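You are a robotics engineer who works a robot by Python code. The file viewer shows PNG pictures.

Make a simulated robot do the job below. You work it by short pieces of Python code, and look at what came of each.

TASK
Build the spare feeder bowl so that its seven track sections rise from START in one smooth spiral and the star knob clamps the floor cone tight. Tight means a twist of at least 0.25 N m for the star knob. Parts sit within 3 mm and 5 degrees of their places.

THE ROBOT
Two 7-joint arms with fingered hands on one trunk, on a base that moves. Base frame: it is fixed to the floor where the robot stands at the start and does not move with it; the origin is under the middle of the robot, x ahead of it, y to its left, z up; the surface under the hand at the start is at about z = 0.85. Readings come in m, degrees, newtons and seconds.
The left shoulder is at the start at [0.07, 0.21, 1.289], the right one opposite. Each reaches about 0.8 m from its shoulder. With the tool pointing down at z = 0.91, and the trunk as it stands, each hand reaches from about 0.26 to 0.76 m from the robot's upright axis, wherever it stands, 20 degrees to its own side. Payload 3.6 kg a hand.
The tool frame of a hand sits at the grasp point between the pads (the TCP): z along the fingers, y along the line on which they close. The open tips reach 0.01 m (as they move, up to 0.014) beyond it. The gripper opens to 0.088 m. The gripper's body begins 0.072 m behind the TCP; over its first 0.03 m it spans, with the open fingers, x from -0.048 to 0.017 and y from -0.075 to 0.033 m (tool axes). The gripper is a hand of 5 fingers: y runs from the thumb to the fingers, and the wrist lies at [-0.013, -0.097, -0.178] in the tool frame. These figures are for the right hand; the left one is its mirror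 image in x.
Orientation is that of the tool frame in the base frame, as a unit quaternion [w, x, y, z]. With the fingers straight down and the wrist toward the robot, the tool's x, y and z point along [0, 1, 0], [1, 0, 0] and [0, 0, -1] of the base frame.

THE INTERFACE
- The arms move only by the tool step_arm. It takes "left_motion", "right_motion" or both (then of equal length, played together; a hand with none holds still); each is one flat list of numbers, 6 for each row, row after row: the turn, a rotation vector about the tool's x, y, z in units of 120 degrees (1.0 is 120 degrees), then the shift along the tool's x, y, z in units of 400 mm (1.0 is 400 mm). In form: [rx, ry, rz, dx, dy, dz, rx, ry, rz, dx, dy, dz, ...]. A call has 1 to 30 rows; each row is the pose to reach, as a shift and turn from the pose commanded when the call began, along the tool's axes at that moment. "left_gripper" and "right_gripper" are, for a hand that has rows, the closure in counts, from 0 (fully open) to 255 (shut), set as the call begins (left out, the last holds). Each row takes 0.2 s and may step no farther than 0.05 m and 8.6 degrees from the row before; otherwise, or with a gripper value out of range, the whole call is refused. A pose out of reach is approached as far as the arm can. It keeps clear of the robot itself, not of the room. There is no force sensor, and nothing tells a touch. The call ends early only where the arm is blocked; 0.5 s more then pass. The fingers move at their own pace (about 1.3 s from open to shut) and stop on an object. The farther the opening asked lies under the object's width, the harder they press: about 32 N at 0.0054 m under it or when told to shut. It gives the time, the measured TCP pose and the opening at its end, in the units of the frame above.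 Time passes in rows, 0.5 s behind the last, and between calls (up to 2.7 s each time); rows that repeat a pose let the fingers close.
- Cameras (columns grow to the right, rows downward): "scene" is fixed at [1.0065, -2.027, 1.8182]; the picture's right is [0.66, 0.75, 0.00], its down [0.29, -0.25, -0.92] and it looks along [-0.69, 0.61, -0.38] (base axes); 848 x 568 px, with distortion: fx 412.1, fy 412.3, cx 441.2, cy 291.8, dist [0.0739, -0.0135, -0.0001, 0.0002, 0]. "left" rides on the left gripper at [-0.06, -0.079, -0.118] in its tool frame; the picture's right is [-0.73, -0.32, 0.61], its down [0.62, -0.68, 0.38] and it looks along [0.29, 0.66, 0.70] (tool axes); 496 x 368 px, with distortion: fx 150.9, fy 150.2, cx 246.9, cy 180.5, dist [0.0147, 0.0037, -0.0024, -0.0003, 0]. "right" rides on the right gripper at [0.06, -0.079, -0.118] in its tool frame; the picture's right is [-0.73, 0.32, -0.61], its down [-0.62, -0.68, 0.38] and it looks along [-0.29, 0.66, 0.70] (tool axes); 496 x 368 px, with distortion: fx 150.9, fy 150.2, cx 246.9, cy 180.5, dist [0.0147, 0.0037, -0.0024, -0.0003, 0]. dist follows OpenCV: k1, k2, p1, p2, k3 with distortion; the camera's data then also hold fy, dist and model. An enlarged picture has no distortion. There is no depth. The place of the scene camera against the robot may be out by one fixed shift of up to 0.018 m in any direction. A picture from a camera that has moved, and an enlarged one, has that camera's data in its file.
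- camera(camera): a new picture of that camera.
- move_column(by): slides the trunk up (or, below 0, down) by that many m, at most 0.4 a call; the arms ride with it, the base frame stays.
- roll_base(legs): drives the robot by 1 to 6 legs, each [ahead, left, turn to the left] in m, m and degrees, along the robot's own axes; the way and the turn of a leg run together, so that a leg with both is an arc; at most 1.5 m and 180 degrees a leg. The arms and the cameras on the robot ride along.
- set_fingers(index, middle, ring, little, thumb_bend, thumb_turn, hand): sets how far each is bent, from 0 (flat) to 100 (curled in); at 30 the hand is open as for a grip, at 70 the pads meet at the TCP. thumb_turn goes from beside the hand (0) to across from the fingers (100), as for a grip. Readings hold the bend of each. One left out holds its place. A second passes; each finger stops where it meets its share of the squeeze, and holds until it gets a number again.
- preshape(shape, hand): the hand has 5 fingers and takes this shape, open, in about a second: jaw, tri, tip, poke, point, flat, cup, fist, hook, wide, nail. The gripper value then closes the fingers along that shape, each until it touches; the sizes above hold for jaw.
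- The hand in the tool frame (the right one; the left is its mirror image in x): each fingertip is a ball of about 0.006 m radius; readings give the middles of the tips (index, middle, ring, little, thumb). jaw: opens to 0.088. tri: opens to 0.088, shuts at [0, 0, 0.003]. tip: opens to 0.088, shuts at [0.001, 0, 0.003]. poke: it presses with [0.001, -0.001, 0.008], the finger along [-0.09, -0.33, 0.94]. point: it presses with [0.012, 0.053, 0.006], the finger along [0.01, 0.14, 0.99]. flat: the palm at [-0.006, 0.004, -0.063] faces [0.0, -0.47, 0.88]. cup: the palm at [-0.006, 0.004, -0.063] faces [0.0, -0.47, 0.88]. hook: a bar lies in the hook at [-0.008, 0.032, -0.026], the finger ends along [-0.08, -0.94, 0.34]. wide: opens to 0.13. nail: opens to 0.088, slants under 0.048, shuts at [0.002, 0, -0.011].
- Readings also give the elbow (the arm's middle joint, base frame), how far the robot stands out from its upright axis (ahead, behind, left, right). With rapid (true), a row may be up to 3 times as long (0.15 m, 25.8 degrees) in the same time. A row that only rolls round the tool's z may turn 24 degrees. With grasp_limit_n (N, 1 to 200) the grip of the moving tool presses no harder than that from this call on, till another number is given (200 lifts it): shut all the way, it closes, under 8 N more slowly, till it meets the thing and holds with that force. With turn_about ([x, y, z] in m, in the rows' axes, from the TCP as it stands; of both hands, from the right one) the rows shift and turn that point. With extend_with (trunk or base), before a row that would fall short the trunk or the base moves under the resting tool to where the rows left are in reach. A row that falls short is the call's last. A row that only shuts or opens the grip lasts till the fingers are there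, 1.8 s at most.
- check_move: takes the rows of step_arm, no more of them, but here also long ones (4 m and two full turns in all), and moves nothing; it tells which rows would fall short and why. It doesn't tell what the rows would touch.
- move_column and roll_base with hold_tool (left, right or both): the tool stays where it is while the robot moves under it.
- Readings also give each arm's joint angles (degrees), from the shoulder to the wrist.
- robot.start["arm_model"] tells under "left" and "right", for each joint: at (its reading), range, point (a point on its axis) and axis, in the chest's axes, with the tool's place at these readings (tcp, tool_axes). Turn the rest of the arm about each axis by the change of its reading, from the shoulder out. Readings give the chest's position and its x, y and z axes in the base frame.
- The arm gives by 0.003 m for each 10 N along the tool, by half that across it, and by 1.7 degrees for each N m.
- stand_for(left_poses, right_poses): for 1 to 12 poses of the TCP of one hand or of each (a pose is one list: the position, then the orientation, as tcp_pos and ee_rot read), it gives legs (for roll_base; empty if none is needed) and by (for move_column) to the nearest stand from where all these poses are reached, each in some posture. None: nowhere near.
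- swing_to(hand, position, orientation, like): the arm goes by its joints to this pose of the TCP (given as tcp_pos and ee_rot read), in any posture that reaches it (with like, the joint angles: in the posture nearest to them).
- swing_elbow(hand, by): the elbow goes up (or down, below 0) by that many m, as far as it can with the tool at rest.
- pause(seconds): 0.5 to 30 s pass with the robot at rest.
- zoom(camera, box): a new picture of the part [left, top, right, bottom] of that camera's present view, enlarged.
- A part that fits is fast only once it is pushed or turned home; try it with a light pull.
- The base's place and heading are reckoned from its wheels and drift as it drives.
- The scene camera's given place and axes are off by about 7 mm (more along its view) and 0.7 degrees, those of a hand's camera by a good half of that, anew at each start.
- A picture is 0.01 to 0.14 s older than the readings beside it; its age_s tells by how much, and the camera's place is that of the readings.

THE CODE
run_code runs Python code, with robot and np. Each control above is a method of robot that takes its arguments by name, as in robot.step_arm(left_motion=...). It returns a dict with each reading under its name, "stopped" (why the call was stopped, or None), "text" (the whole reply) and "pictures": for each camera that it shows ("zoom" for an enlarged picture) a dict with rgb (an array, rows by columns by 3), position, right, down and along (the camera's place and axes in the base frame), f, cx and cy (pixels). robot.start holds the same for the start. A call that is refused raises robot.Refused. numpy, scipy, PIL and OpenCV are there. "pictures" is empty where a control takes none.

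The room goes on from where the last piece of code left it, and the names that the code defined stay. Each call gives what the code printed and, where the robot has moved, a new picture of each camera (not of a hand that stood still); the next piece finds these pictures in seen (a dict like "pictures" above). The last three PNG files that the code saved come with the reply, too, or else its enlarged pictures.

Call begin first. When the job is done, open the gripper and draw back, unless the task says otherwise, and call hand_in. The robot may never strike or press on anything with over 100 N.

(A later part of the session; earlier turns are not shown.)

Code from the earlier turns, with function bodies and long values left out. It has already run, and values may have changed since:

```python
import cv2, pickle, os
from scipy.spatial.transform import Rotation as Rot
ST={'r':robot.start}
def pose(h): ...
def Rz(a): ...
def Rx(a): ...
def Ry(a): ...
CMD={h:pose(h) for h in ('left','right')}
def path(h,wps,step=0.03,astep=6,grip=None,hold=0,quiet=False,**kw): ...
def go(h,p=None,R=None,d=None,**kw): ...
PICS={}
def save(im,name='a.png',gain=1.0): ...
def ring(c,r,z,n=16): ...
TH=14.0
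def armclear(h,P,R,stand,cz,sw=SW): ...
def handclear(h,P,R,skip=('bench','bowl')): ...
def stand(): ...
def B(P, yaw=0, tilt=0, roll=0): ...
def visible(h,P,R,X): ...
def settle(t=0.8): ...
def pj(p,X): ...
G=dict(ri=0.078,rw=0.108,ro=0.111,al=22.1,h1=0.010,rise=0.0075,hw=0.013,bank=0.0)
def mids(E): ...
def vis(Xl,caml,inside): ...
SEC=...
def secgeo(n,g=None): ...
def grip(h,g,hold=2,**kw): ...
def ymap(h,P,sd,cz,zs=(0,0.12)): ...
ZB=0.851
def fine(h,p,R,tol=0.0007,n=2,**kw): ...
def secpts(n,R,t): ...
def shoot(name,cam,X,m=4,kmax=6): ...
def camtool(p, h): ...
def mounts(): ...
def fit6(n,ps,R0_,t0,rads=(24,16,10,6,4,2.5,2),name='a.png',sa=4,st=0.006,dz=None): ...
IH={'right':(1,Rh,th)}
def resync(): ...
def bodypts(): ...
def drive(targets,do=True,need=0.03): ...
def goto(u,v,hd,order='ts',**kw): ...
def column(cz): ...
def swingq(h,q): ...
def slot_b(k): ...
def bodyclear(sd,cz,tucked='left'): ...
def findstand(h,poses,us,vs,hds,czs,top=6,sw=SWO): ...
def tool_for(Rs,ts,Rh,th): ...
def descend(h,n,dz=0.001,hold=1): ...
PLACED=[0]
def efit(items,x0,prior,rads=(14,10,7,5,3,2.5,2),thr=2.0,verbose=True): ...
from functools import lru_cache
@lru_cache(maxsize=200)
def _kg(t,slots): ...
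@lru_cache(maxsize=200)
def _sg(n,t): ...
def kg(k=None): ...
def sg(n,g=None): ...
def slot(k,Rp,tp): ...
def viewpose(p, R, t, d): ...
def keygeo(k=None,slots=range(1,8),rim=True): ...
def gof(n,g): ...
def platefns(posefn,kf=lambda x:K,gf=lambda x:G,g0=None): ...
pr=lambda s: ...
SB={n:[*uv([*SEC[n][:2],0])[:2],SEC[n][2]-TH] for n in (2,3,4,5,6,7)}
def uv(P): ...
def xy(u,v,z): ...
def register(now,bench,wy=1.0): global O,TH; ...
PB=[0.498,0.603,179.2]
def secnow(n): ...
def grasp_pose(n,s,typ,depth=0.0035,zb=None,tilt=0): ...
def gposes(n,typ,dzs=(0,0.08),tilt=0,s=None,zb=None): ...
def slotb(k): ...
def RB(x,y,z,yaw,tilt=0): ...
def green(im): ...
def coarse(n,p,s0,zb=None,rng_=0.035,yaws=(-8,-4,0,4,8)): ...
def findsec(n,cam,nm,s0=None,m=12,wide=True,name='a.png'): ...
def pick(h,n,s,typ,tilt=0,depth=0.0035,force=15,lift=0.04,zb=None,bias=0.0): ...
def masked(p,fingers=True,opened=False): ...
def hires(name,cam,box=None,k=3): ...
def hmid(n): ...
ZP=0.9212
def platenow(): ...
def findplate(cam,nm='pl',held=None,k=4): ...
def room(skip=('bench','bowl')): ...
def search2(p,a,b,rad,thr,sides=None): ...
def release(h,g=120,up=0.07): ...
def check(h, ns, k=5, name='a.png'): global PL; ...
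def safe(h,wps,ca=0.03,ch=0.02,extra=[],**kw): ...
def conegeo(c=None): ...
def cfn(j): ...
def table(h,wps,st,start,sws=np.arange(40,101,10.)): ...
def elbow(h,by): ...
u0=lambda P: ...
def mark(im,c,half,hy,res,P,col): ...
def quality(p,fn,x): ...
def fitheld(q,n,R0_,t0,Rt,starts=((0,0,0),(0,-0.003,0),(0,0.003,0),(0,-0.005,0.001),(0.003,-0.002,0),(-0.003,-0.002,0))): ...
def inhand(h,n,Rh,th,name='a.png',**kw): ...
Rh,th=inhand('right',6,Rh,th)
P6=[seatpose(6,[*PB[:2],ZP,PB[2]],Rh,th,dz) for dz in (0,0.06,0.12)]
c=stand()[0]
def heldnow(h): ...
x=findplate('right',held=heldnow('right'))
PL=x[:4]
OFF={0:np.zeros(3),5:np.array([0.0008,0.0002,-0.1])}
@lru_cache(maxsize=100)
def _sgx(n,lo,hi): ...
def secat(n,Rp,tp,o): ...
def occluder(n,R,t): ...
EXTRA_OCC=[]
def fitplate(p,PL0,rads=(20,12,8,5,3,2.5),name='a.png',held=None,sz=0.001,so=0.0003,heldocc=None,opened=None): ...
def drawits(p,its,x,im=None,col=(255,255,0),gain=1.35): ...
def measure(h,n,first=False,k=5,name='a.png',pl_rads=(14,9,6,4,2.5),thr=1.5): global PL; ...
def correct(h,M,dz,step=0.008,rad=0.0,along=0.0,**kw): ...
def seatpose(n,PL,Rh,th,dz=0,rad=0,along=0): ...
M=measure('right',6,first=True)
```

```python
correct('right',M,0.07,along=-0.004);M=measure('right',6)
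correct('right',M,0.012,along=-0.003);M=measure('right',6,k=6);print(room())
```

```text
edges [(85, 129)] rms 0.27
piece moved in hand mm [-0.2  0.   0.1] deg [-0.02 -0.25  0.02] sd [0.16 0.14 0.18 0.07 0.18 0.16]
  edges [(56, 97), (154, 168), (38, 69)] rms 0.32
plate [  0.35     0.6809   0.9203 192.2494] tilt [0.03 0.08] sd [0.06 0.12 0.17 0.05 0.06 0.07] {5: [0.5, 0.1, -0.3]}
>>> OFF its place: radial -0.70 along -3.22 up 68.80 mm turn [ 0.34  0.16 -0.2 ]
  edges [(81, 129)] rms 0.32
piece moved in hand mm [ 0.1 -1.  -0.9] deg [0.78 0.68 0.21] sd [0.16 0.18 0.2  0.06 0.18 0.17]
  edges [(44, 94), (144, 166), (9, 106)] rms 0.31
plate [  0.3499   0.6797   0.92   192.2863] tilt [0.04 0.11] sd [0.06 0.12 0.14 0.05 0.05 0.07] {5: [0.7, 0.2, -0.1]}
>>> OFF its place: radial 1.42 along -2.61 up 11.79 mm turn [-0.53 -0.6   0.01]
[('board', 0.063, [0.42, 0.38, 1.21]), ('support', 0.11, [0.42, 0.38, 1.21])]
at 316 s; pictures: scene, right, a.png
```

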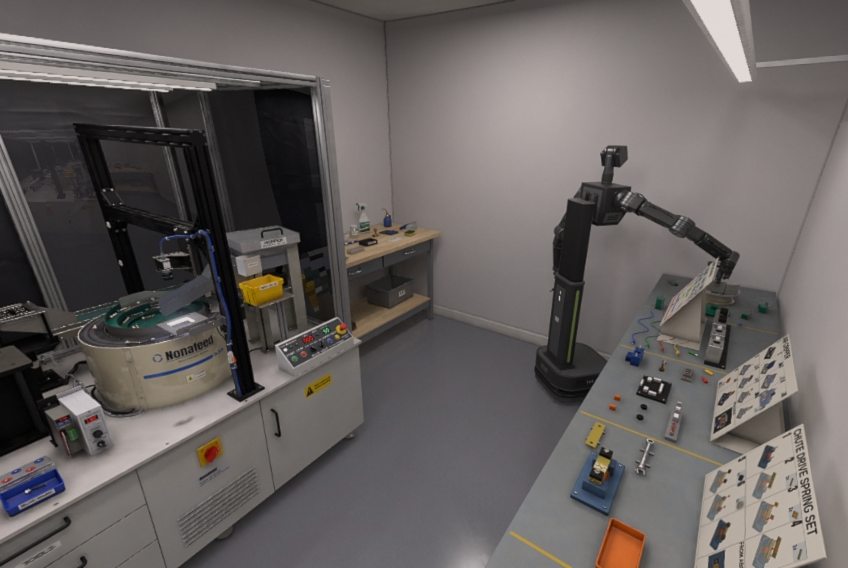

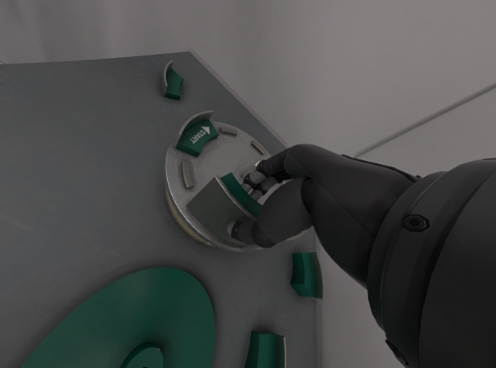

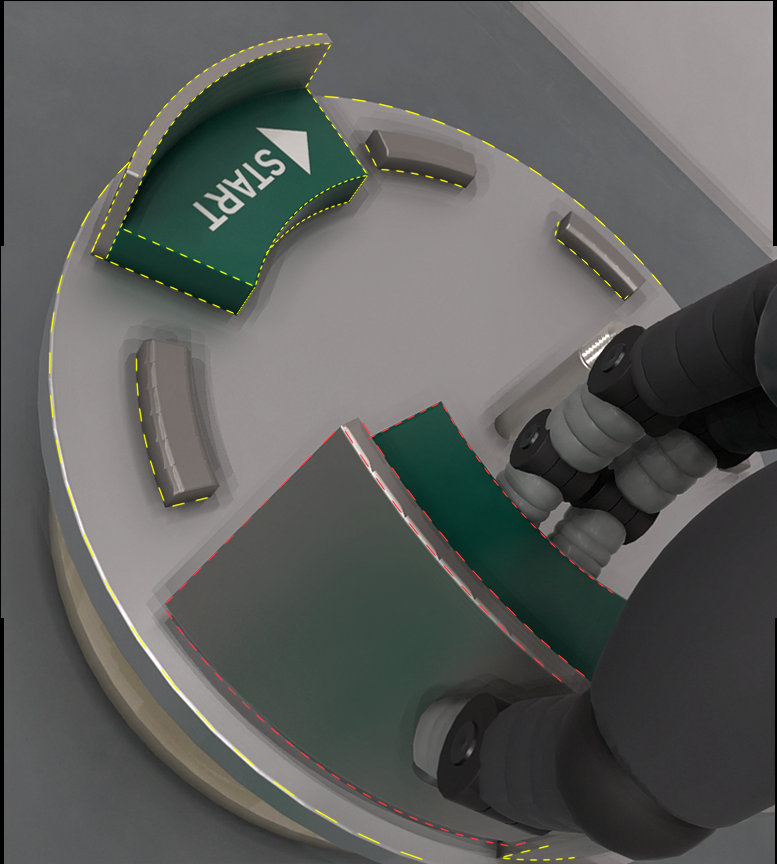

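```python
n,Rh,th=IH['right'];Rh=Rot.from_rotvec(-np.radians([0.78,0.68,0.21])).as_matrix()@Rh;th=th-np.array([0.1,-1.0,-0.9])*1e-3;IH['right']=(n,Rh,th)
def measure(h,n,first=False,k=5,name='a.png',pl_rads=(14,9,6,4,2.5),thr=1.5,tight=False):
    global PL
    settle(0.7);_,Rh,th=IH[h];P,R=pose(h)
    X=np.r_[ring(PL,0.118,ZP,36),ring(PL,0.11,ZP+0.028,36)];X=np.r_[secpts(n,R@Rh,P+R@th),X[visible(h,P,R,X)]]
    p=shoot('m',h,X,m=5,kmax=k);P,R=camtool(PICS['m'],h);R0_,t0=R@Rh,P+R@th;q=masked(p,False)
    oc=[occluder(m,*secat(m,Rz(PL[3]),PL[:3],OFF[m])) for m in PLACED];q['occ']=lambda X,c: np.any([o(X,c) for o in oc],0)
    if first: fn,x,sd=fitheld(q,n,R0_,t0,R,starts=((0,0,0),(0,-0.002,0),(0,0.002,0)))
    else:
        fn=lambda x:(*sg(n),cv2.Rodrigues(x[3:6])[0]@R0_,t0+x[:3])
        x,sd=efit([(q,fn)],np.zeros(6),lambda x:np.r_[x[:3]/(0.0004 if tight else 0.003),x[3:]/np.radians(0.5 if tight else 2)],rads=(3,2.5,2) if tight else (9,6,4,2.5,2),thr=thr)
    _,_,Rs,ts=fn(x);print('piece moved in hand mm',np.round(R.T@x[:3]*1e3,1),'deg',np.round(np.degrees(R.T@x[3:]),2),'sd',np.round(np.r_[sd[:3]*1e3,np.degrees(sd[3:])],2))
    xp,(Rp,tp)=fitplate(p,PL,rads=pl_rads,name=None,held=(n,Rs,ts));PL=xp[:4].copy()
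    IH[h]=(n,R.T@Rs,R.T@(ts-P));Rk,tk=slot(n,Rp,tp);e=Rk.T@(ts-tk);ea=np.degrees(Rot.from_matrix(Rk.T@Rs).as_rotvec())
    print('>>> OFF its place: radial %.2f along %.2f up %.2f mm'%tuple(e*1e3),'turn',np.round(ea,2))
    save(drawits(p,[(q,fn)],x,drawits(p,*fitplate.last[:2]),(255,60,60)),name or 'a.png')
    return dict(Rs=Rs,ts=ts,Rk=Rk,tk=tk,e=e,ea=ea,P=P,R=R)
def align(h,n,M,dz=0.0065,rad=0.0002,along=0.0,tries=3):
    for i in range(tries):
        correct(h,M,dz,rad=rad,along=along,step=0.004);M=measure(h,n,k=6,tight=True)
        if np.hypot(M['e'][0]-rad,M['e'][1]-along)<0.0005 and np.abs(M['ea']).max()<0.6: break
    return M
M=measure('right',6,k=6,tight=True);M=align('right',6,M,along=-0.0002)
```

```text
edges [(86, 129)] rms 0.36
piece moved in hand mm [ 0.  -0.2  0. ] deg [0.61 0.67 0.02] sd [0.12 0.12 0.14 0.06 0.14 0.13]
  edges [(44, 94), (146, 166), (10, 108)] rms 0.31
plate [  0.35     0.6797   0.92   192.2861] tilt [0.04 0.12] sd [0.06 0.12 0.14 0.05 0.05 0.07] {5: [0.7, 0.2, -0.1]}
>>> OFF its place: radial 0.56 along -2.61 up 10.91 mm turn [-0.51 -0.42  0.18]
  edges [(85, 129)] rms 0.29
piece moved in hand mm [0.1 0.  0. ] deg [ 0.02  0.02 -0.22] sd [0.12 0.11 0.13 0.06 0.13 0.13]
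  edges [(45, 93), (144, 165), (7, 109)] rms 0.29
plate [  0.3497   0.6811   0.9208 192.3109] tilt [0.07 0.07] sd [0.06 0.12 0.14 0.05 0.05 0.07] {5: [0.8, 0.2, -0.1]}
>>> OFF its place: radial 0.37 along -0.91 up 6.54 mm turn [-0.12 -0.18  0.41]
  edges [(84, 129)] rms 0.39
piece moved in hand mm [ 0.2  0.  -0.2] deg [-0.39 -0.24  0.93] sd [0.12 0.13 0.15 0.06 0.15 0.17]
  edges [(44, 93), (145, 165), (3, 96)] rms 0.32
plate [  0.3503   0.6802   0.9192 192.3036] tilt [ 0.02 -0.02] sd [0.06 0.12 0.14 0.05 0.05 0.07] {5: [0.8, 0.2, -0.1]}
>>> OFF its place: radial 0.80 along -0.42 up 6.61 mm turn [ 0.01  0.15 -1.05]
  edges [(86, 129)] rms 0.30
piece moved in hand mm [-0.1  0.  -0. ] deg [-0.03 -0.2   0.28] sd [0.1  0.1  0.13 0.06 0.13 0.13]
  edges [(44, 95), (145, 166), (8, 108)] rms 0.28
plate [  0.3511   0.6823   0.9207 192.1589] tilt [0.06 0.05] sd [0.06 0.12 0.14 0.04 0.05 0.07] {5: [0.8, 0.2, -0.1]}
>>> OFF its place: radial -0.01 along -0.10 up 6.62 mm turn [-0.01  0.2  -0.45]
at 321 s; pictures: scene, right, a.png
```

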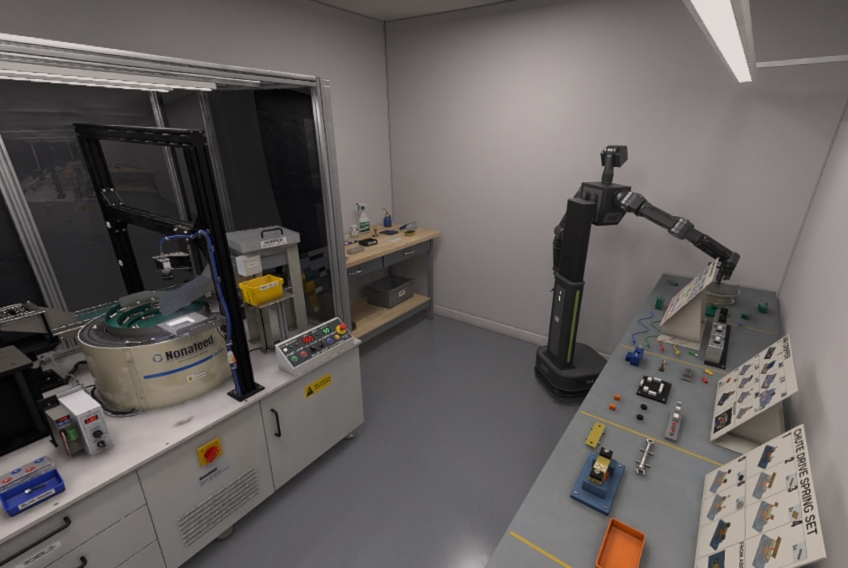

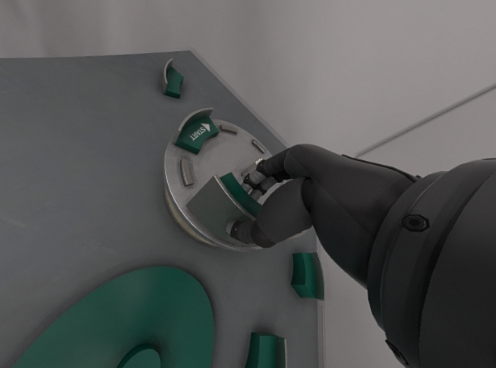

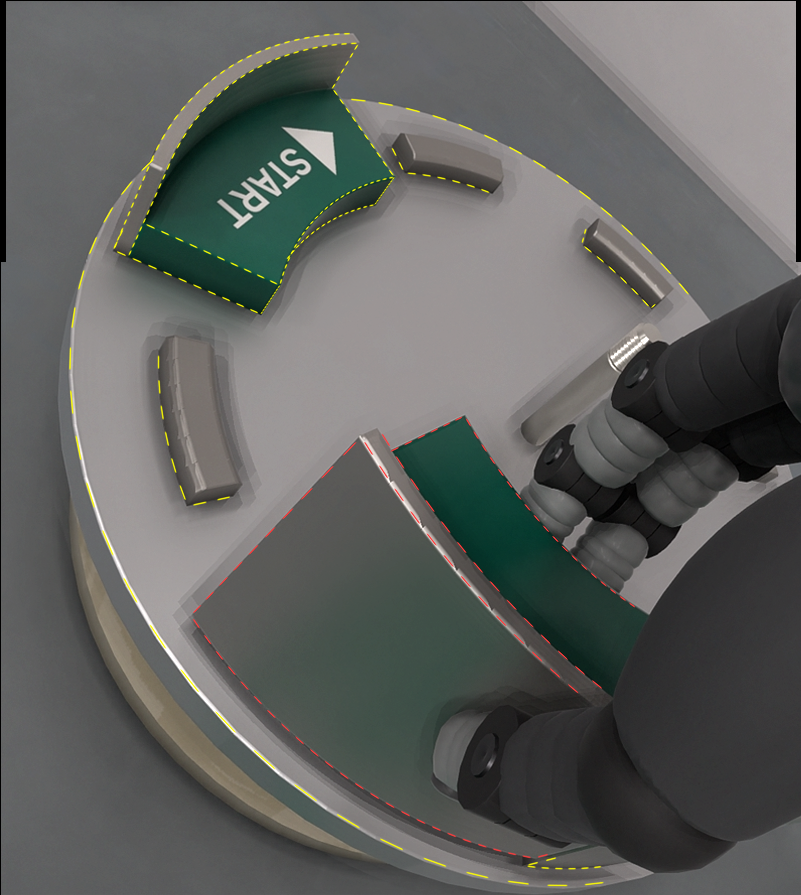

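```python
go('right',d=[0,0,-0.009],step=0.0015,hold=2);M=measure('right',6,k=6)
```

```text
right at [0.3719 0.5929 0.9674] err mm [-1.1 -1.4  2.8] deg [ 0.    0.2  -0.08] w 0.0258
  edges [(86, 129)] rms 0.31
piece moved in hand mm [-0.6 -0.3 -0.4] deg [ 0.48 -0.1  -0.27] sd [0.14 0.13 0.16 0.06 0.16 0.15]
  edges [(45, 93), (143, 165), (5, 119)] rms 0.29
plate [  0.3504   0.6822   0.9206 192.335 ] tilt [0.1  0.02] sd [0.06 0.12 0.14 0.05 0.05 0.06] {5: [0.8, 0.2, -0.1]}
>>> OFF its place: radial -0.37 along 0.31 up 0.26 mm turn [ 0.15 -0.31 -0.21]
at 323 s; pictures: scene, right, a.png
```

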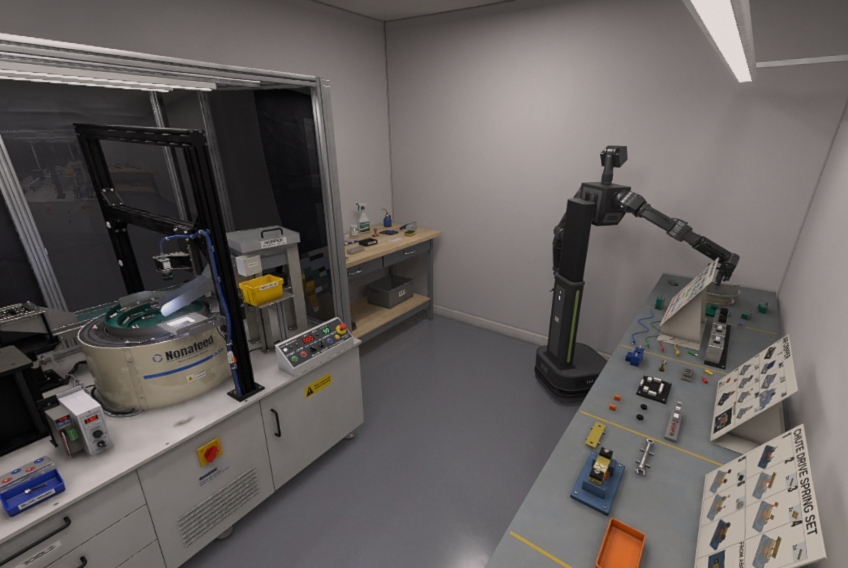

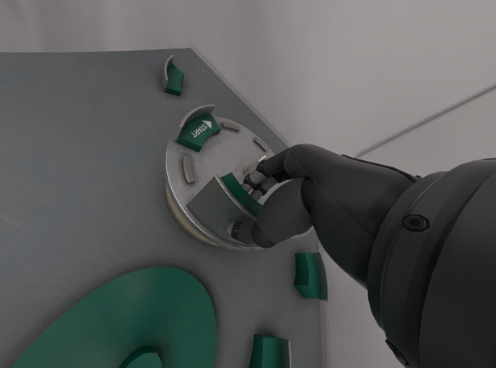

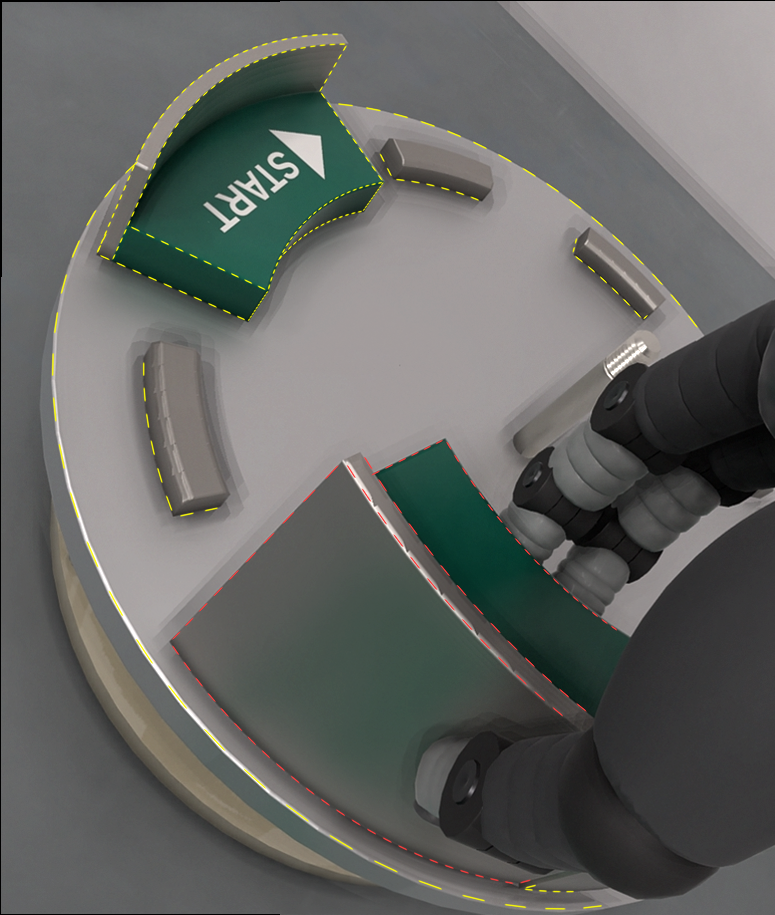

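```python
def check(h,k=5,name='a.png',upd_off=True):
    global PL
    settle(0.7);P,R=pose(h);X=np.r_[ring(PL,0.118,ZP,36),ring(PL,0.11,ZP+0.075,36)];v=visible(h,P,R,X)
    p=shoot('ck',h,X[v],m=5,kmax=k);x,(Rp,tp)=fitplate(p,PL,so=0.001,name=name);PL=x[:4].copy();its,x,off,sd=fitplate.last
    for i,(n,o) in enumerate(off.items()):
        s=sd[6+3*i:9+3*i]*[1e3,1e3,1];q=its[1+PLACED.index(n)][0];Rk,tk=secat(n,Rp,tp,o);fn=lambda x:(*_sgx(n,(n-1) in PLACED,(n+1) in PLACED),Rk@cv2.Rodrigues(x[3:6])[0],tk+Rk@x[:3])
        y,sy=efit([(q,fn)],np.zeros(6),lambda x:np.r_[x[:3]/0.002,x[3:]/np.radians(2)],rads=(6,4,2.5,2),thr=1.5,verbose=False)
        print('section',n,'radial %.2f along %.2f yaw %.2f'%(o[0]*1e3,o[1]*1e3,o[2]),'sd',np.round(s,2),'| free fit: up %.2f (sd %.2f) tilt'%(y[2]*1e3,sy[2]*1e3),np.round(np.degrees(y[3:5]),2))
        if upd_off and s.max()<0.35: OFF[n]=o.copy()
go('right',d=M['Rk']@[0.0005,0,0.0012],quiet=True,hold=1);release('right');PLACED.append(6);OFF[6]=np.zeros(3);IH['right']=None
safe('right',[B([0.47,0.53,1.10],80,0)],ca=0.05);check('right')
```

```text
right at [0.3727 0.5928 1.0353] err mm [-0.4 -1.1 -0.5] deg [ 0.    0.2  -0.08] w 0.0468
rows 3 unreach [] sw 78..78 end 78 min margin 30 arm clear 0.083 self 0.303 hand (0.11, 0, 'board')
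right at [0.3396 0.6012 1.1004] err mm [-1.1 -1.7  0.4] deg [0.23 0.12 0.03] w 0.0468
   sw (np.float64(78.0), np.float64(38.08807118126771)) [('board', 0.114, [0.42, 0.39, 1.3]), ('support', 0.172, [0.38, 0.35, 1.32])]
  edges [(42, 100), (159, 166), (0, 108), (112, 145)] rms 0.34
plate [  0.3514   0.6802   0.9197 192.1762] tilt [-0.07  0.1 ] sd [0.05 0.16 0.26 0.06 0.07 0.07] {5: [0.8, 0.2, -0.1], 6: [0.1, -0.1, 0.2]}
section 5 radial 0.80 along 0.20 yaw -0.10 sd [0.7 0.7 0.7] | free fit: up 0.00 (sd 1.40) tilt [0. 0.]
section 6 radial 0.08 along -0.12 yaw 0.19 sd [0.15 0.14 0.12] | free fit: up 0.02 (sd 0.53) tilt [ 0.07 -0.24]
at 330 s; pictures: scene, right, a.png
```

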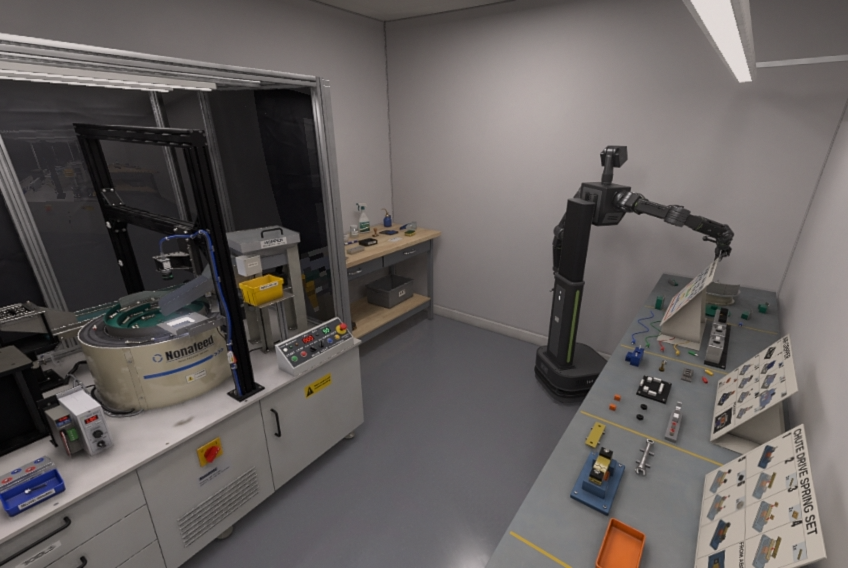

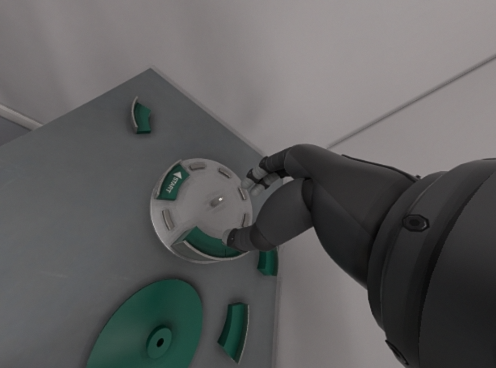

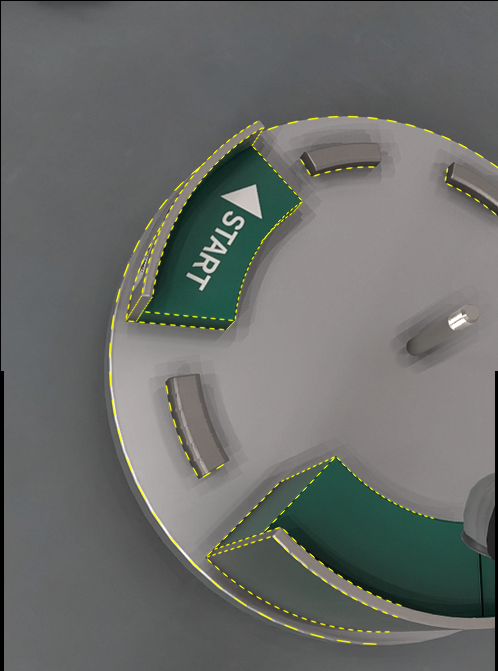

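```python
gp,gR=grasp_pose(4,SB[4],'TO',depth=0.004);G4=(xy(*gp),Rz(TH)@gR)
for st in [((0.06,-0.05,20),1.36),((0.06,-0.05,35),1.38),((0.03,-0.10,45),1.36)]:
    print(st,round(bodyclear(*st),3));table('right',[B([0.66,-0.27,1.08],-10,0),B([0.69,-0.255,1.0],-36,0),G4],st,B([0.56,-0.28,1.12],10,0),np.arange(50,101,10.))
```

```text
((0.06, -0.05, 20), 1.36) 0.129
[ 0.61 -0.28  1.1 ] 50:20(j4)/122 60:20(j4)/122 70:20(j4)/122 80:20(j4)/122 90:16(j6)/122 100:10(j6)/122 q2 92 (0.061, 'board')
[ 0.66 -0.27  1.08] 50:20(j1)/114 60:14(j1)/114 70:8(j3)/114 80:19(j6)/114 90:13(j6)/114 100:8(j6)/114 q2 79 (0.066, 'ag')
[ 0.68 -0.26  1.04] 50:2(j1)/93 60:5(j3)/93 70:18(j6)/93 80:12(j6)/93 90:7(j6)/93 100:3(j6)/93 q2 71 (0.062, 'ag')
[ 0.69 -0.26  1.  ] 50:1(j3)/89 60:15(j3)/89 70:12(j6)/88 80:7(j6)/88 90:3(j6)/86 100:0(j6)/84 q2 62 (0.066, 'ag')
[ 0.69 -0.25  0.94] 50:8(j3)/85 60:21(j6)/87 70:16(j6)/88 80:12(j6)/89 90:9(j6)/89 100:6(j6)/88 q2 56 (0.064, 'back')
[ 0.7  -0.25  0.88] 50:15(j3)/60 60:26(j6)/60 70:22(j6)/60 80:19(j6)/60 90:16(j6)/60 100:13(j6)/60 q2 49 (0.039, 'valve')
((0.06, -0.05, 35), 1.38) 0.104
[ 0.61 -0.28  1.1 ] 50:15(j4)/122 60:15(j4)/122 70:15(j4)/122 80:15(j4)/122 90:15(j4)/122 100:15(j6)/122 q2 116 (0.061, 'board')
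[ 0.66 -0.27  1.08] 50:25(j4)/114 60:25(j4)/114 70:25(j4)/114 80:22(j6)/114 90:9(j3)/114 100:11(j6)/114 q2 105 (0.066, 'ag')
[ 0.68 -0.26  1.04] 50:29(j6)/93 60:24(j6)/93 70:19(j6)/93 80:14(j6)/93 90:10(j6)/93 100:6(j6)/92 q2 80 (0.062, 'ag')
[ 0.69 -0.26  1.  ] 50:0(j1)/90 60:8(j3)/90 70:13(j6)/89 80:9(j6)/87 90:5(j6)/85 100:1(j6)/81 q2 79 (0.066, 'ag')
[ 0.69 -0.25  0.94] 50:11(j3)/88 60:21(j6)/89 70:17(j6)/89 80:14(j6)/88 90:10(j6)/87 100:8(j6)/85 q2 72 (0.064, 'back')
[ 0.7  -0.25  0.88] 50:27(j3)/60 60:26(j6)/60 70:22(j6)/60 80:20(j6)/60 90:17(j6)/60 100:15(j6)/60 q2 64 (0.039, 'valve')
((0.03, -0.1, 45), 1.36) 0.118
[ 0.61 -0.28  1.1 ] 50:14(j4)/122 60:14(j4)/122 70:14(j4)/122 80:14(j4)/122 90:14(j4)/122 100:11(j6)/122 q2 122 (0.061, 'board')
[ 0.66 -0.27  1.08] 50:25(j4)/114 60:25(j4)/114 70:25(j4)/114 80:19(j6)/114 90:14(j6)/114 100:8(j6)/114 q2 112 (0.066, 'ag')
[ 0.68 -0.26  1.04] 50:28(j6)/93 60:23(j6)/93 70:17(j6)/93 80:12(j6)/93 90:7(j6)/93 100:3(j6)/93 q2 105 (0.062, 'ag')
[ 0.69 -0.26  1.  ] 50:22(j6)/91 60:16(j6)/90 70:11(j6)/90 80:6(j6)/88 90:2(j6)/87 100:-1(j6)/84 q2 79 (0.066, 'ag')
[ 0.69 -0.25  0.94] 50:2(j3)/89 60:19(j6)/90 70:15(j6)/91 80:11(j6)/91 90:8(j6)/91 100:5(j6)/89 q2 74 (0.064, 'back')
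[ 0.7  -0.25  0.88] 50:28(j6)/60 60:24(j6)/60 70:20(j6)/60 80:17(j6)/60 90:14(j6)/60 100:12(j6)/60 q2 68 (0.039, 'valve')
at 330 s; pictures: none, as the robot has not moved
```

```python
safe('right',[RB(0.42,-0.30,1.16,10,0),RB(0.39,-0.39,1.16,-5,0)],ca=0.05)
c=stand()[0];drive([(-0.27,0.40,c[2]),(-0.27,0.40,20),(-0.27,-0.055,20),(-0.05,-0.055,20)]);column(1.36);print(room(),uv(pose('right')[0]))
x=findsec(4,'right','f4a');register(x[:3],SB[4],0.5);print(room())
```

```text
rows 11 unreach [] sw 78..78 end 78 min margin 10 arm clear 0.138 self 0.208 hand (0.157, 0, 'board')
right at [0.2122 0.578  1.1606] err mm [-1.2 -1.3  0.6] deg [0.36 0.01 0.14] w 0.0468
   sw (np.float64(75.0), np.float64(11.560581320293181)) [('left', 0.177, [-0.44, 0.74, 0.65]), ('board', 0.219, [0.34, 0.53, 1.14])]
legs [[-0.114, -0.022, 0.0], [0.0, 0.0, -28.562], [-0.156, -0.428, 0.0], [0.207, -0.075, 0.0]] least room (0.084, 'board', [0.45, -0.29, 1.14], [-0.05, -0.06, 20.0])
stand [-0.047 -0.056 19.762] 1.4
chest z 1.3609
[('board', 0.09, [0.45, -0.3, 1.1]), ('valve', 0.107, [0.45, -0.3, 1.1])] [ 0.4494 -0.2951  1.1202]
  edges [(162, 164)] rms 0.28
sec 4 [  0.7251  -0.1051 155.8884] uv [ 0.6875 -0.2457] yaw_b 143.1 z 0.8504 dh -0.0 mm sd [0.47 0.12 0.15 0.61 0.31]
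a.png cell 193 301
map: O [-0.0102 -0.0135  0.    ] TH 12.58 stand [-0.038 -0.064 20.016]
[('board', 0.096, [0.46, -0.3, 1.1]), ('valve', 0.105, [0.46, -0.3, 1.1])]
at 343 s; pictures: scene, right, left, a.png
```

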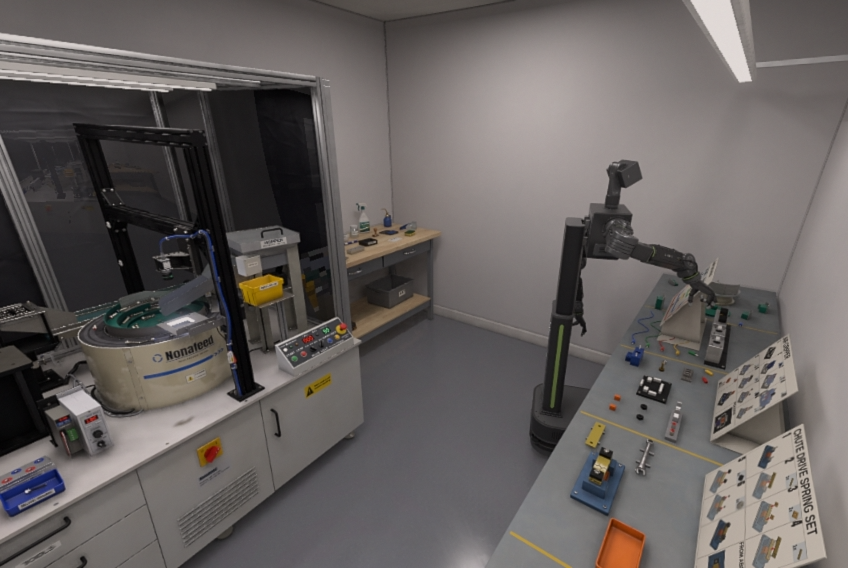

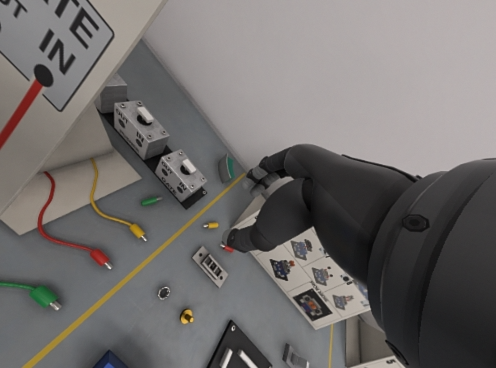

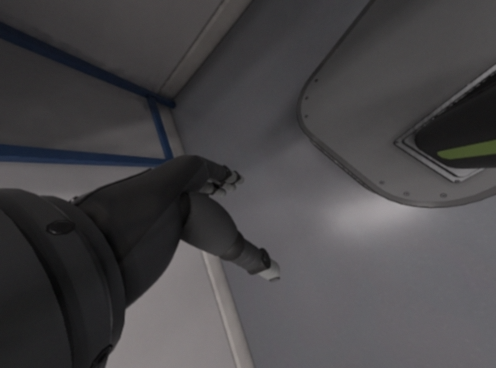

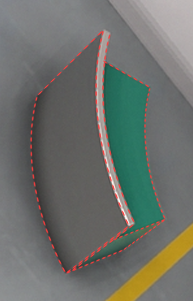

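```python
c=stand()[0];drive([(0.06,-0.05,c[2])])
SEC[4]=secnow(4);gp,gR=grasp_pose(4,SEC[4],'TO',depth=0.004,tilt=3)
safe('right',[B([0.66,-0.265,1.06],-5,3),B([0.69,-0.255,0.98],-30,3)],ca=0.05,ch=0.04,extra=[(gp,gR)],grip=105)
x=findsec(4,'right','f4b');register(x[:3],SB[4],0.0)
```

```text
legs [[0.097, -0.021, 0.0]] least room (0.084, 'board', [0.47, -0.25, 1.24], [0.06, -0.05, 20.02])
stand [ 0.062 -0.05  19.516] 1.361
rows 12 unreach [] sw 69..78 end 69 min margin 17 arm clear 0.068 self 0.246 hand (0.046, 2, 'valve')
right at [ 0.7187 -0.1104  0.9797] err mm [-0.1  1.6 -0.3] deg [-0.11  0.13  0.17] w 0.0518
   sw (np.float64(87.0), np.float64(11.116758759079516)) [('valve', 0.048, [0.69, -0.26, 0.96]), ('back', 0.058, [0.7, -0.28, 1.01])]
  edges [(126, 133)] rms 0.17
sec 4 [  0.7249  -0.1057 155.801 ] uv [ 0.6973 -0.2501] yaw_b 143.2 z 0.8510 dh 0.4 mm sd [0.07 0.07 0.07 0.4  0.31]
a.png cell 476 438
map: O [-0.0104 -0.0141  0.    ] TH 12.58 stand [ 0.064 -0.049 19.516]
at 348 s; pictures: scene, right, left, a.png
```

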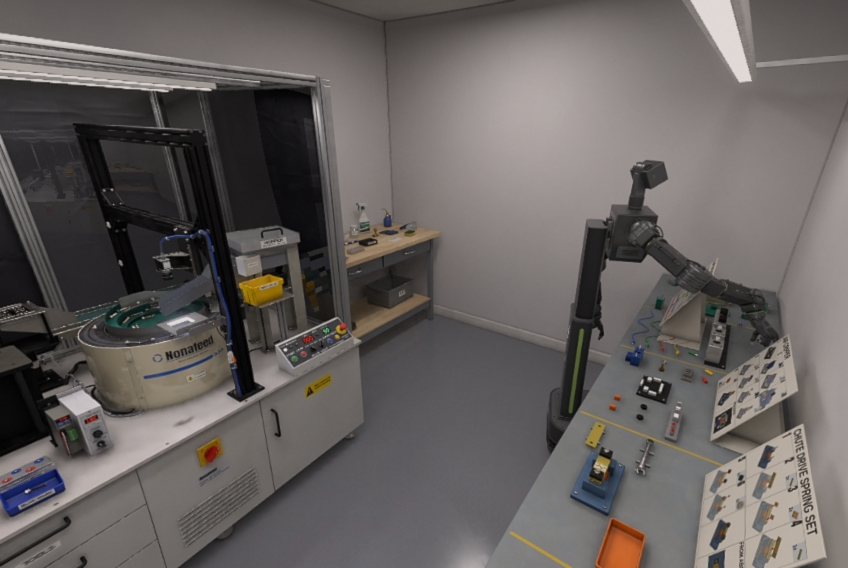

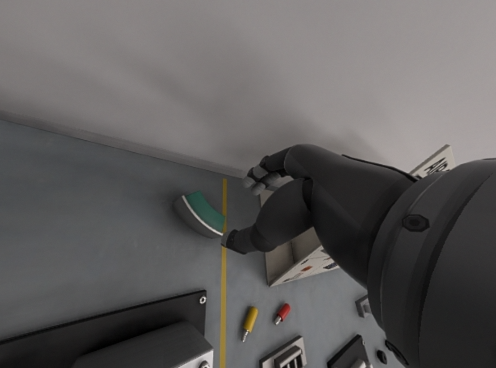

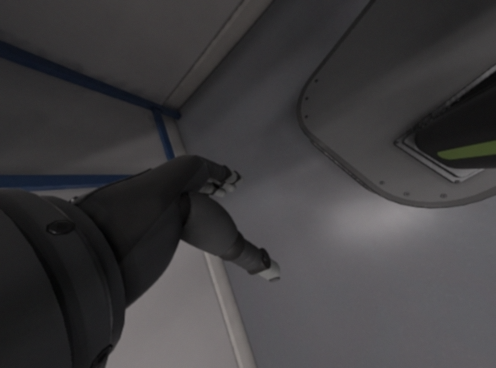

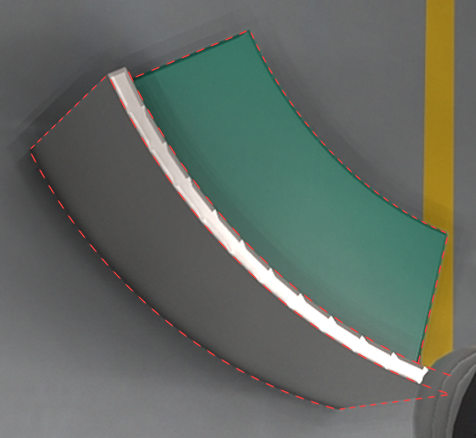

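```python
SEC[4]=list(x[:3]);gp,gR=grasp_pose(4,SEC[4],'TO',depth=0.004,tilt=3)
safe('right',[(gp+[0,0,0.04],gR)],ca=0.05,ch=0.035,extra=[(gp,gR)],step=0.015)
Rh,th=pick('right',4,SEC[4],'TO',tilt=3,depth=0.004,bias=0.001,lift=0.05,force=18);print(room())
```

```text
rows 4 unreach [] sw 69..75 end 69 min margin 17 arm clear 0.068 self 0.251 hand (0.046, 2, 'valve')
right at [ 0.7247 -0.1056  0.9228] err mm [-1.   0.4 -1.5] deg [-0.14  0.43  0.03] w 0.0518
   sw (np.float64(87.0), np.float64(13.278989788267396)) [('back', 0.051, [0.71, -0.27, 0.95]), ('valve', 0.056, [0.67, -0.25, 1.02])]
right at [ 0.7251 -0.1074  0.8849] uv [ 0.6975 -0.2513  0.8849] err mm [-1.5 -1.   0.7] deg [-0.05  0.08  0.02] sw (np.float64(87.0), np.float64(17.93379595566479)) w 0.0518
closed 0.0267 [  7.1  19.1   2.8  -7.8  20.3   2.8  -0.1 -21.5   2.5]
right at [ 0.7253 -0.1081  0.9351] err mm [ 0.1 -0.  -1. ] deg [-0.04  0.29  0.16] w 0.0266
  quality 55
in hand t mm [ 3.2 -1.3 33.7] shift [ 3.2 -1.2  0.4] turn (tool xyz) [0.6  0.52 1.64] section tilt 0.63
[('back', 0.052, [0.71, -0.28, 0.96]), ('valve', 0.056, [0.7, -0.25, 0.92])]
at 358 s; pictures: scene, right, a.png
```

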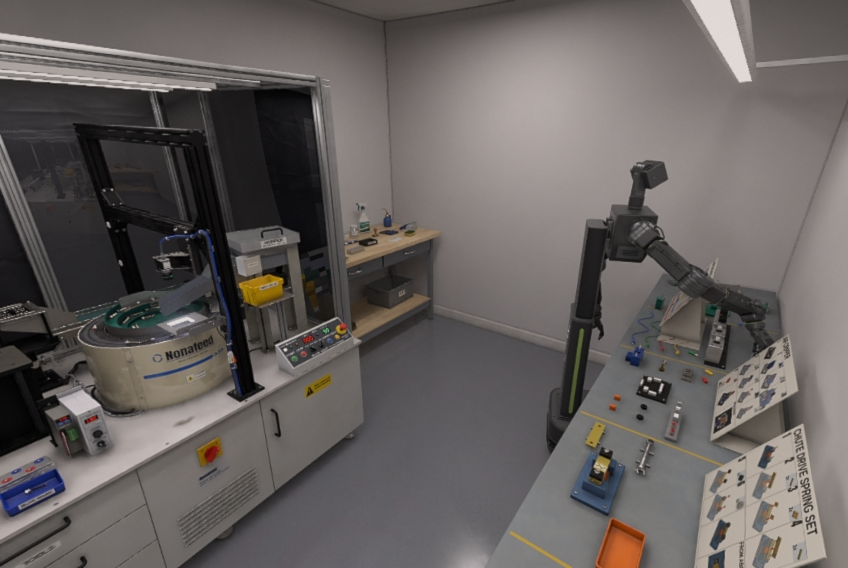

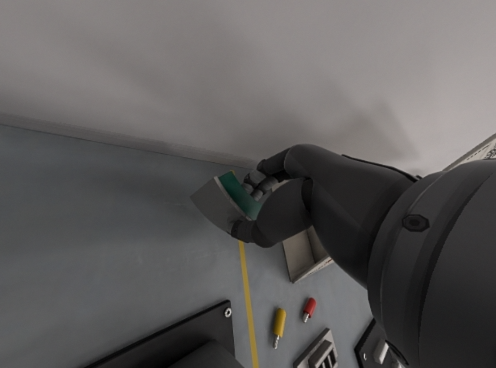

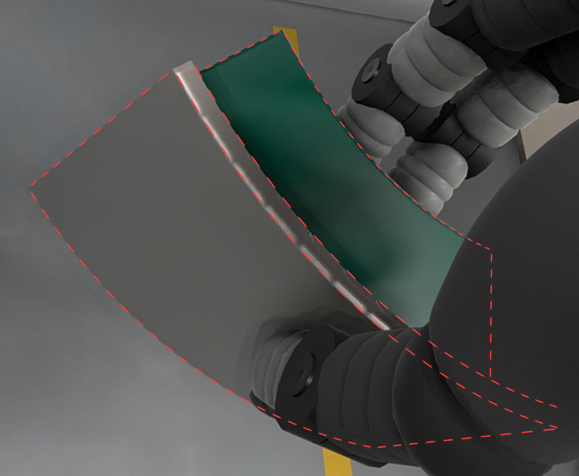

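```python
safe('right',[B([0.69,-0.255,1.02],-28,3),B([0.66,-0.27,1.10],-5,3),B([0.57,-0.29,1.16],15,3)],ca=0.05,ch=0.04,step=0.025)
c=stand()[0];drive([(-0.28,c[1],c[2]),(-0.28,0.46,c[2])]);column(1.30)
safe('right',[RB(0.44,-0.15,1.09,40,3)],ca=0.05)
c=stand()[0];drive([(-0.17,0.48,c[2])])
x=findplate('right',held=heldnow('right'));PL=x[:4]
print(ymap('right',[0.275,0.60,0.89],*stand()))
```

```text
rows 10 unreach [] sw 66..78 end 75 min margin 14 arm clear 0.096 self 0.249 hand (0.06, 7, 'back')
right at [ 0.6118 -0.1722  1.1586] err mm [ 2.7  0.7 -1.4] deg [ 0.18  0.21 -0.17] w 0.0256
   sw (np.float64(81.0), np.float64(14.513544013784127)) [('board', 0.114, [0.49, -0.26, 1.28]), ('ag', 0.118, [0.57, -0.29, 1.14])]
legs [[-0.325, 0.115, 0.0], [0.17, 0.481, 0.0]] least room (0.087, 'board', [0.44, -0.29, 1.14], [-0.06, -0.05, 19.52])
stand [-0.275  0.461 19.716] 1.359
chest z 1.3012000000000001
rows 9 unreach [] sw 81..81 end 81 min margin 11 arm clear 0.256 self 0.193 hand (0.114, 8, 'support')
right at [0.0743 0.4848 1.0902] err mm [ 0.7 -0.1  0.2] deg [ 0.    0.11 -0.02] w 0.0249
   sw (np.float64(99.0), np.float64(15.634027821418698)) [('left', 0.136, [-0.36, 0.78, 0.55]), ('board', 0.212, [0.19, 0.46, 1.07])]
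legs [[0.105, -0.018, 0.0]] least room (0.098, 'bowl', [0.29, 0.48, 1.07], [-0.17, 0.48, 19.72])
stand [-0.172  0.479 19.716] 1.303
  edges [(9, 60), (0, 0), (0, 119), (0, 114)] rms 0.42
plate [  0.337    0.66     0.9212 218.1714] tilt [0. 0.] sd [0.81 1.16 0.7  0.87 0.1  0.1 ] {5: [0.8, 0.2, -0.1], 6: [0.1, -0.1, 0.2]}
map: O [ 0.3291 -0.122   0.    ] TH 38.97 stand [-0.137  0.803 -6.671]
..++..+++##########
at 376 s; pictures: scene, right, left, a.png
```

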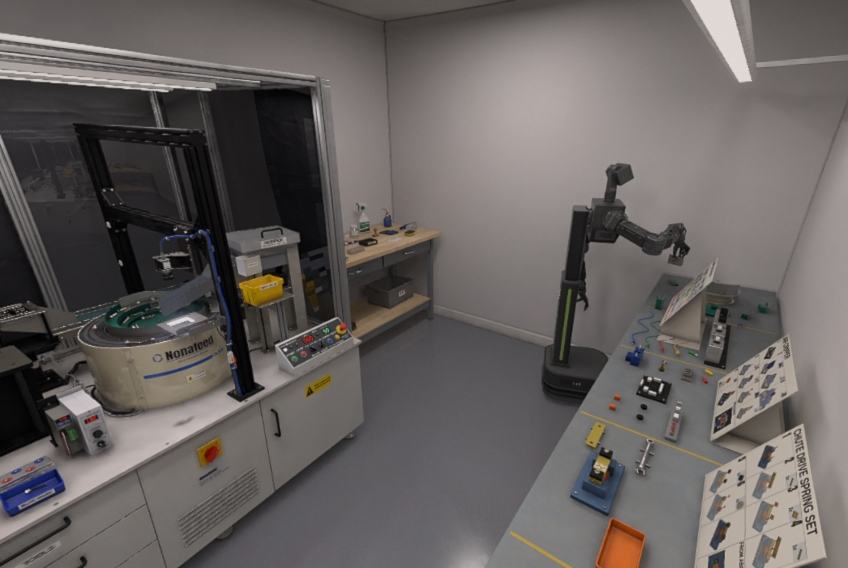

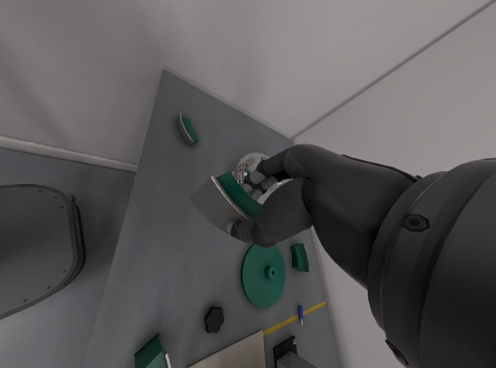

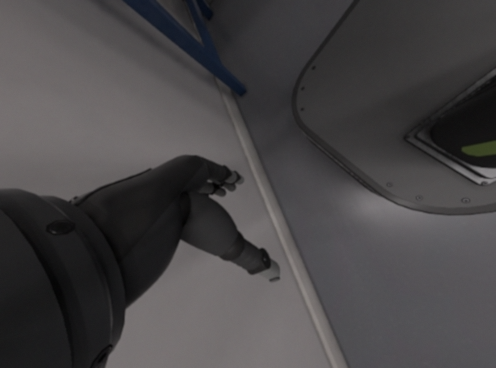

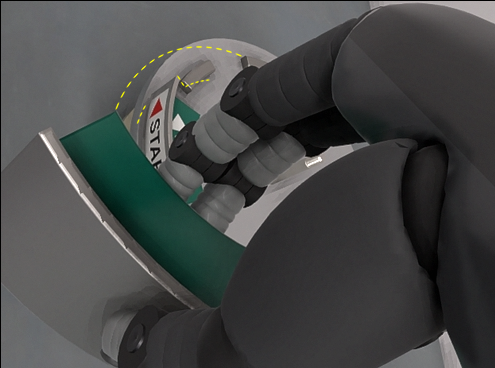

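```python
O=np.array([-0.0104,-0.0141,0]);TH=12.58
_reg=register
def register(now,bench,wy=1.0):
    d=uv([now[0],now[1],0])[:2]-np.array(bench[:2]);da=(now[2]-bench[2]-TH+180)%360-180
    assert np.linalg.norm(d)<0.04 and abs(da)<3,('map jump',d,da)
    _reg(now,bench,wy)
x=findsec(1,'right','f1a');register(x[:3],SB[1],0.3);PL=platenow()
print(ymap('right',[0.275,0.59,0.89],*stand()))
Rh,th=inhand('right',4,Rh,th,name='b.png',starts=((0,0,0),(0,-0.002,0),(0,0.002,0)));IH['right']=(4,Rh,th)
```

```text
edges [(156, 165)] rms 0.36
sec 1 [  0.1041   0.7735 222.2249] uv [0.2833 0.7438] yaw_b 209.6 z 0.8509 dh -1.2 mm sd [0.07 0.47 0.12 0.61 0.49]
a.png cell 232 326
map: O [ 0.0022 -0.0165  0.    ] TH 12.68 stand [-0.183  0.485 19.623]
......+++##########
  quality 52
in hand t mm [ 3.  -1.6 34.7] shift [-0.2 -0.3  1.1] turn (tool xyz) [ 1.15 -2.81  2.65] section tilt 3.14
at 377 s; pictures: scene, a.png, b.png
```

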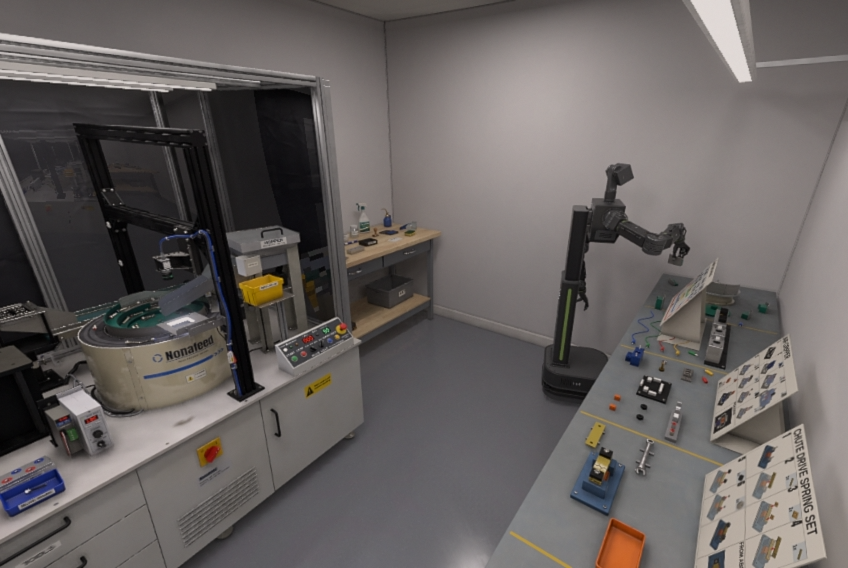

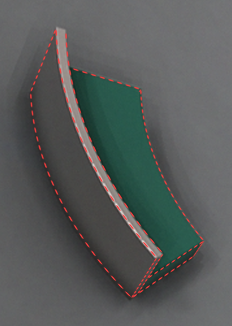

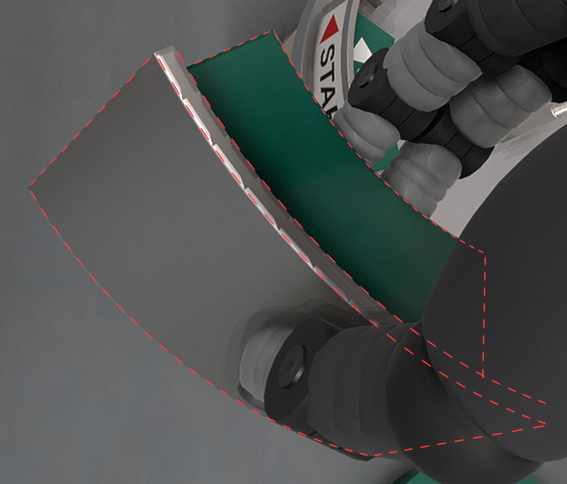

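```python
def putdown(h,u,v,yawb,g=95):
    n,Rh,th=IH[h];Rs=Rz(TH+yawb);ts=xy(u,v,ZB);P,R=tool_for(Rs,ts,Rh,th)
    safe(h,[(P+[0,0,0.15],R),(P+[0,0,0.03],R)],ca=0.04,extra=[(P,R)],step=0.025)
    fine(h,P+[0,0,0.005],R,step=0.008,n=0);go(h,d=[0,0,P[2]-0.0015-pose(h)[0][2]],step=0.0015,hold=2)
    grip(h,g,hold=4);go(h,d=[0,0,0.10],step=0.015);IH[h]=None
    x=findsec(n,h,'pd',s0=[ts[0],ts[1],TH+yawb]);SB[n]=[*uv([x[0],x[1],0])[:2],x[2]-TH];return x
x=putdown('right',0.275,0.585,-75)
```

```text
rows 12 unreach [] sw 96..96 end 96 min margin 19 arm clear 0.081 self 0.199 hand (0.199, 0, 'board')
right at [0.1464 0.6192 0.9174] err mm [1.7 0.3 1.9] deg [-0.01  0.05  0.  ] w 0.0244
   sw (np.float64(105.00000000000001), np.float64(24.43728902816403)) [('board', 0.109, [0.26, 0.35, 1.13]), ('left', 0.111, [-0.26, 0.8, 0.55])]
right at [0.1445 0.6195 0.8894] uv [0.2784 0.5893 0.8894] err mm [-0.2  0.6 -1.1] deg [-0.01  0.05  0.  ] sw (np.float64(105.00000000000001), np.float64(26.690298774458668)) w 0.0244
right at [0.1443 0.619  0.8849] err mm [1.3 0.4 1.6] deg [ 0.04 -0.12  0.12] w 0.0246
right at [0.145  0.6167 0.9834] err mm [ 2.  -1.9  0.1] deg [ 0.04 -0.12  0.12] w 0.0566
  edges [(118, 134)] rms 0.23
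sec 4 [  0.1428   0.6138 -60.1593] uv [0.2755 0.5841] yaw_b -72.8 z 0.8507 dh 0.5 mm sd [0.05 0.09 0.08 0.44 0.34]
a.png cell 496 420
at 389 s; pictures: scene, right, a.png
```

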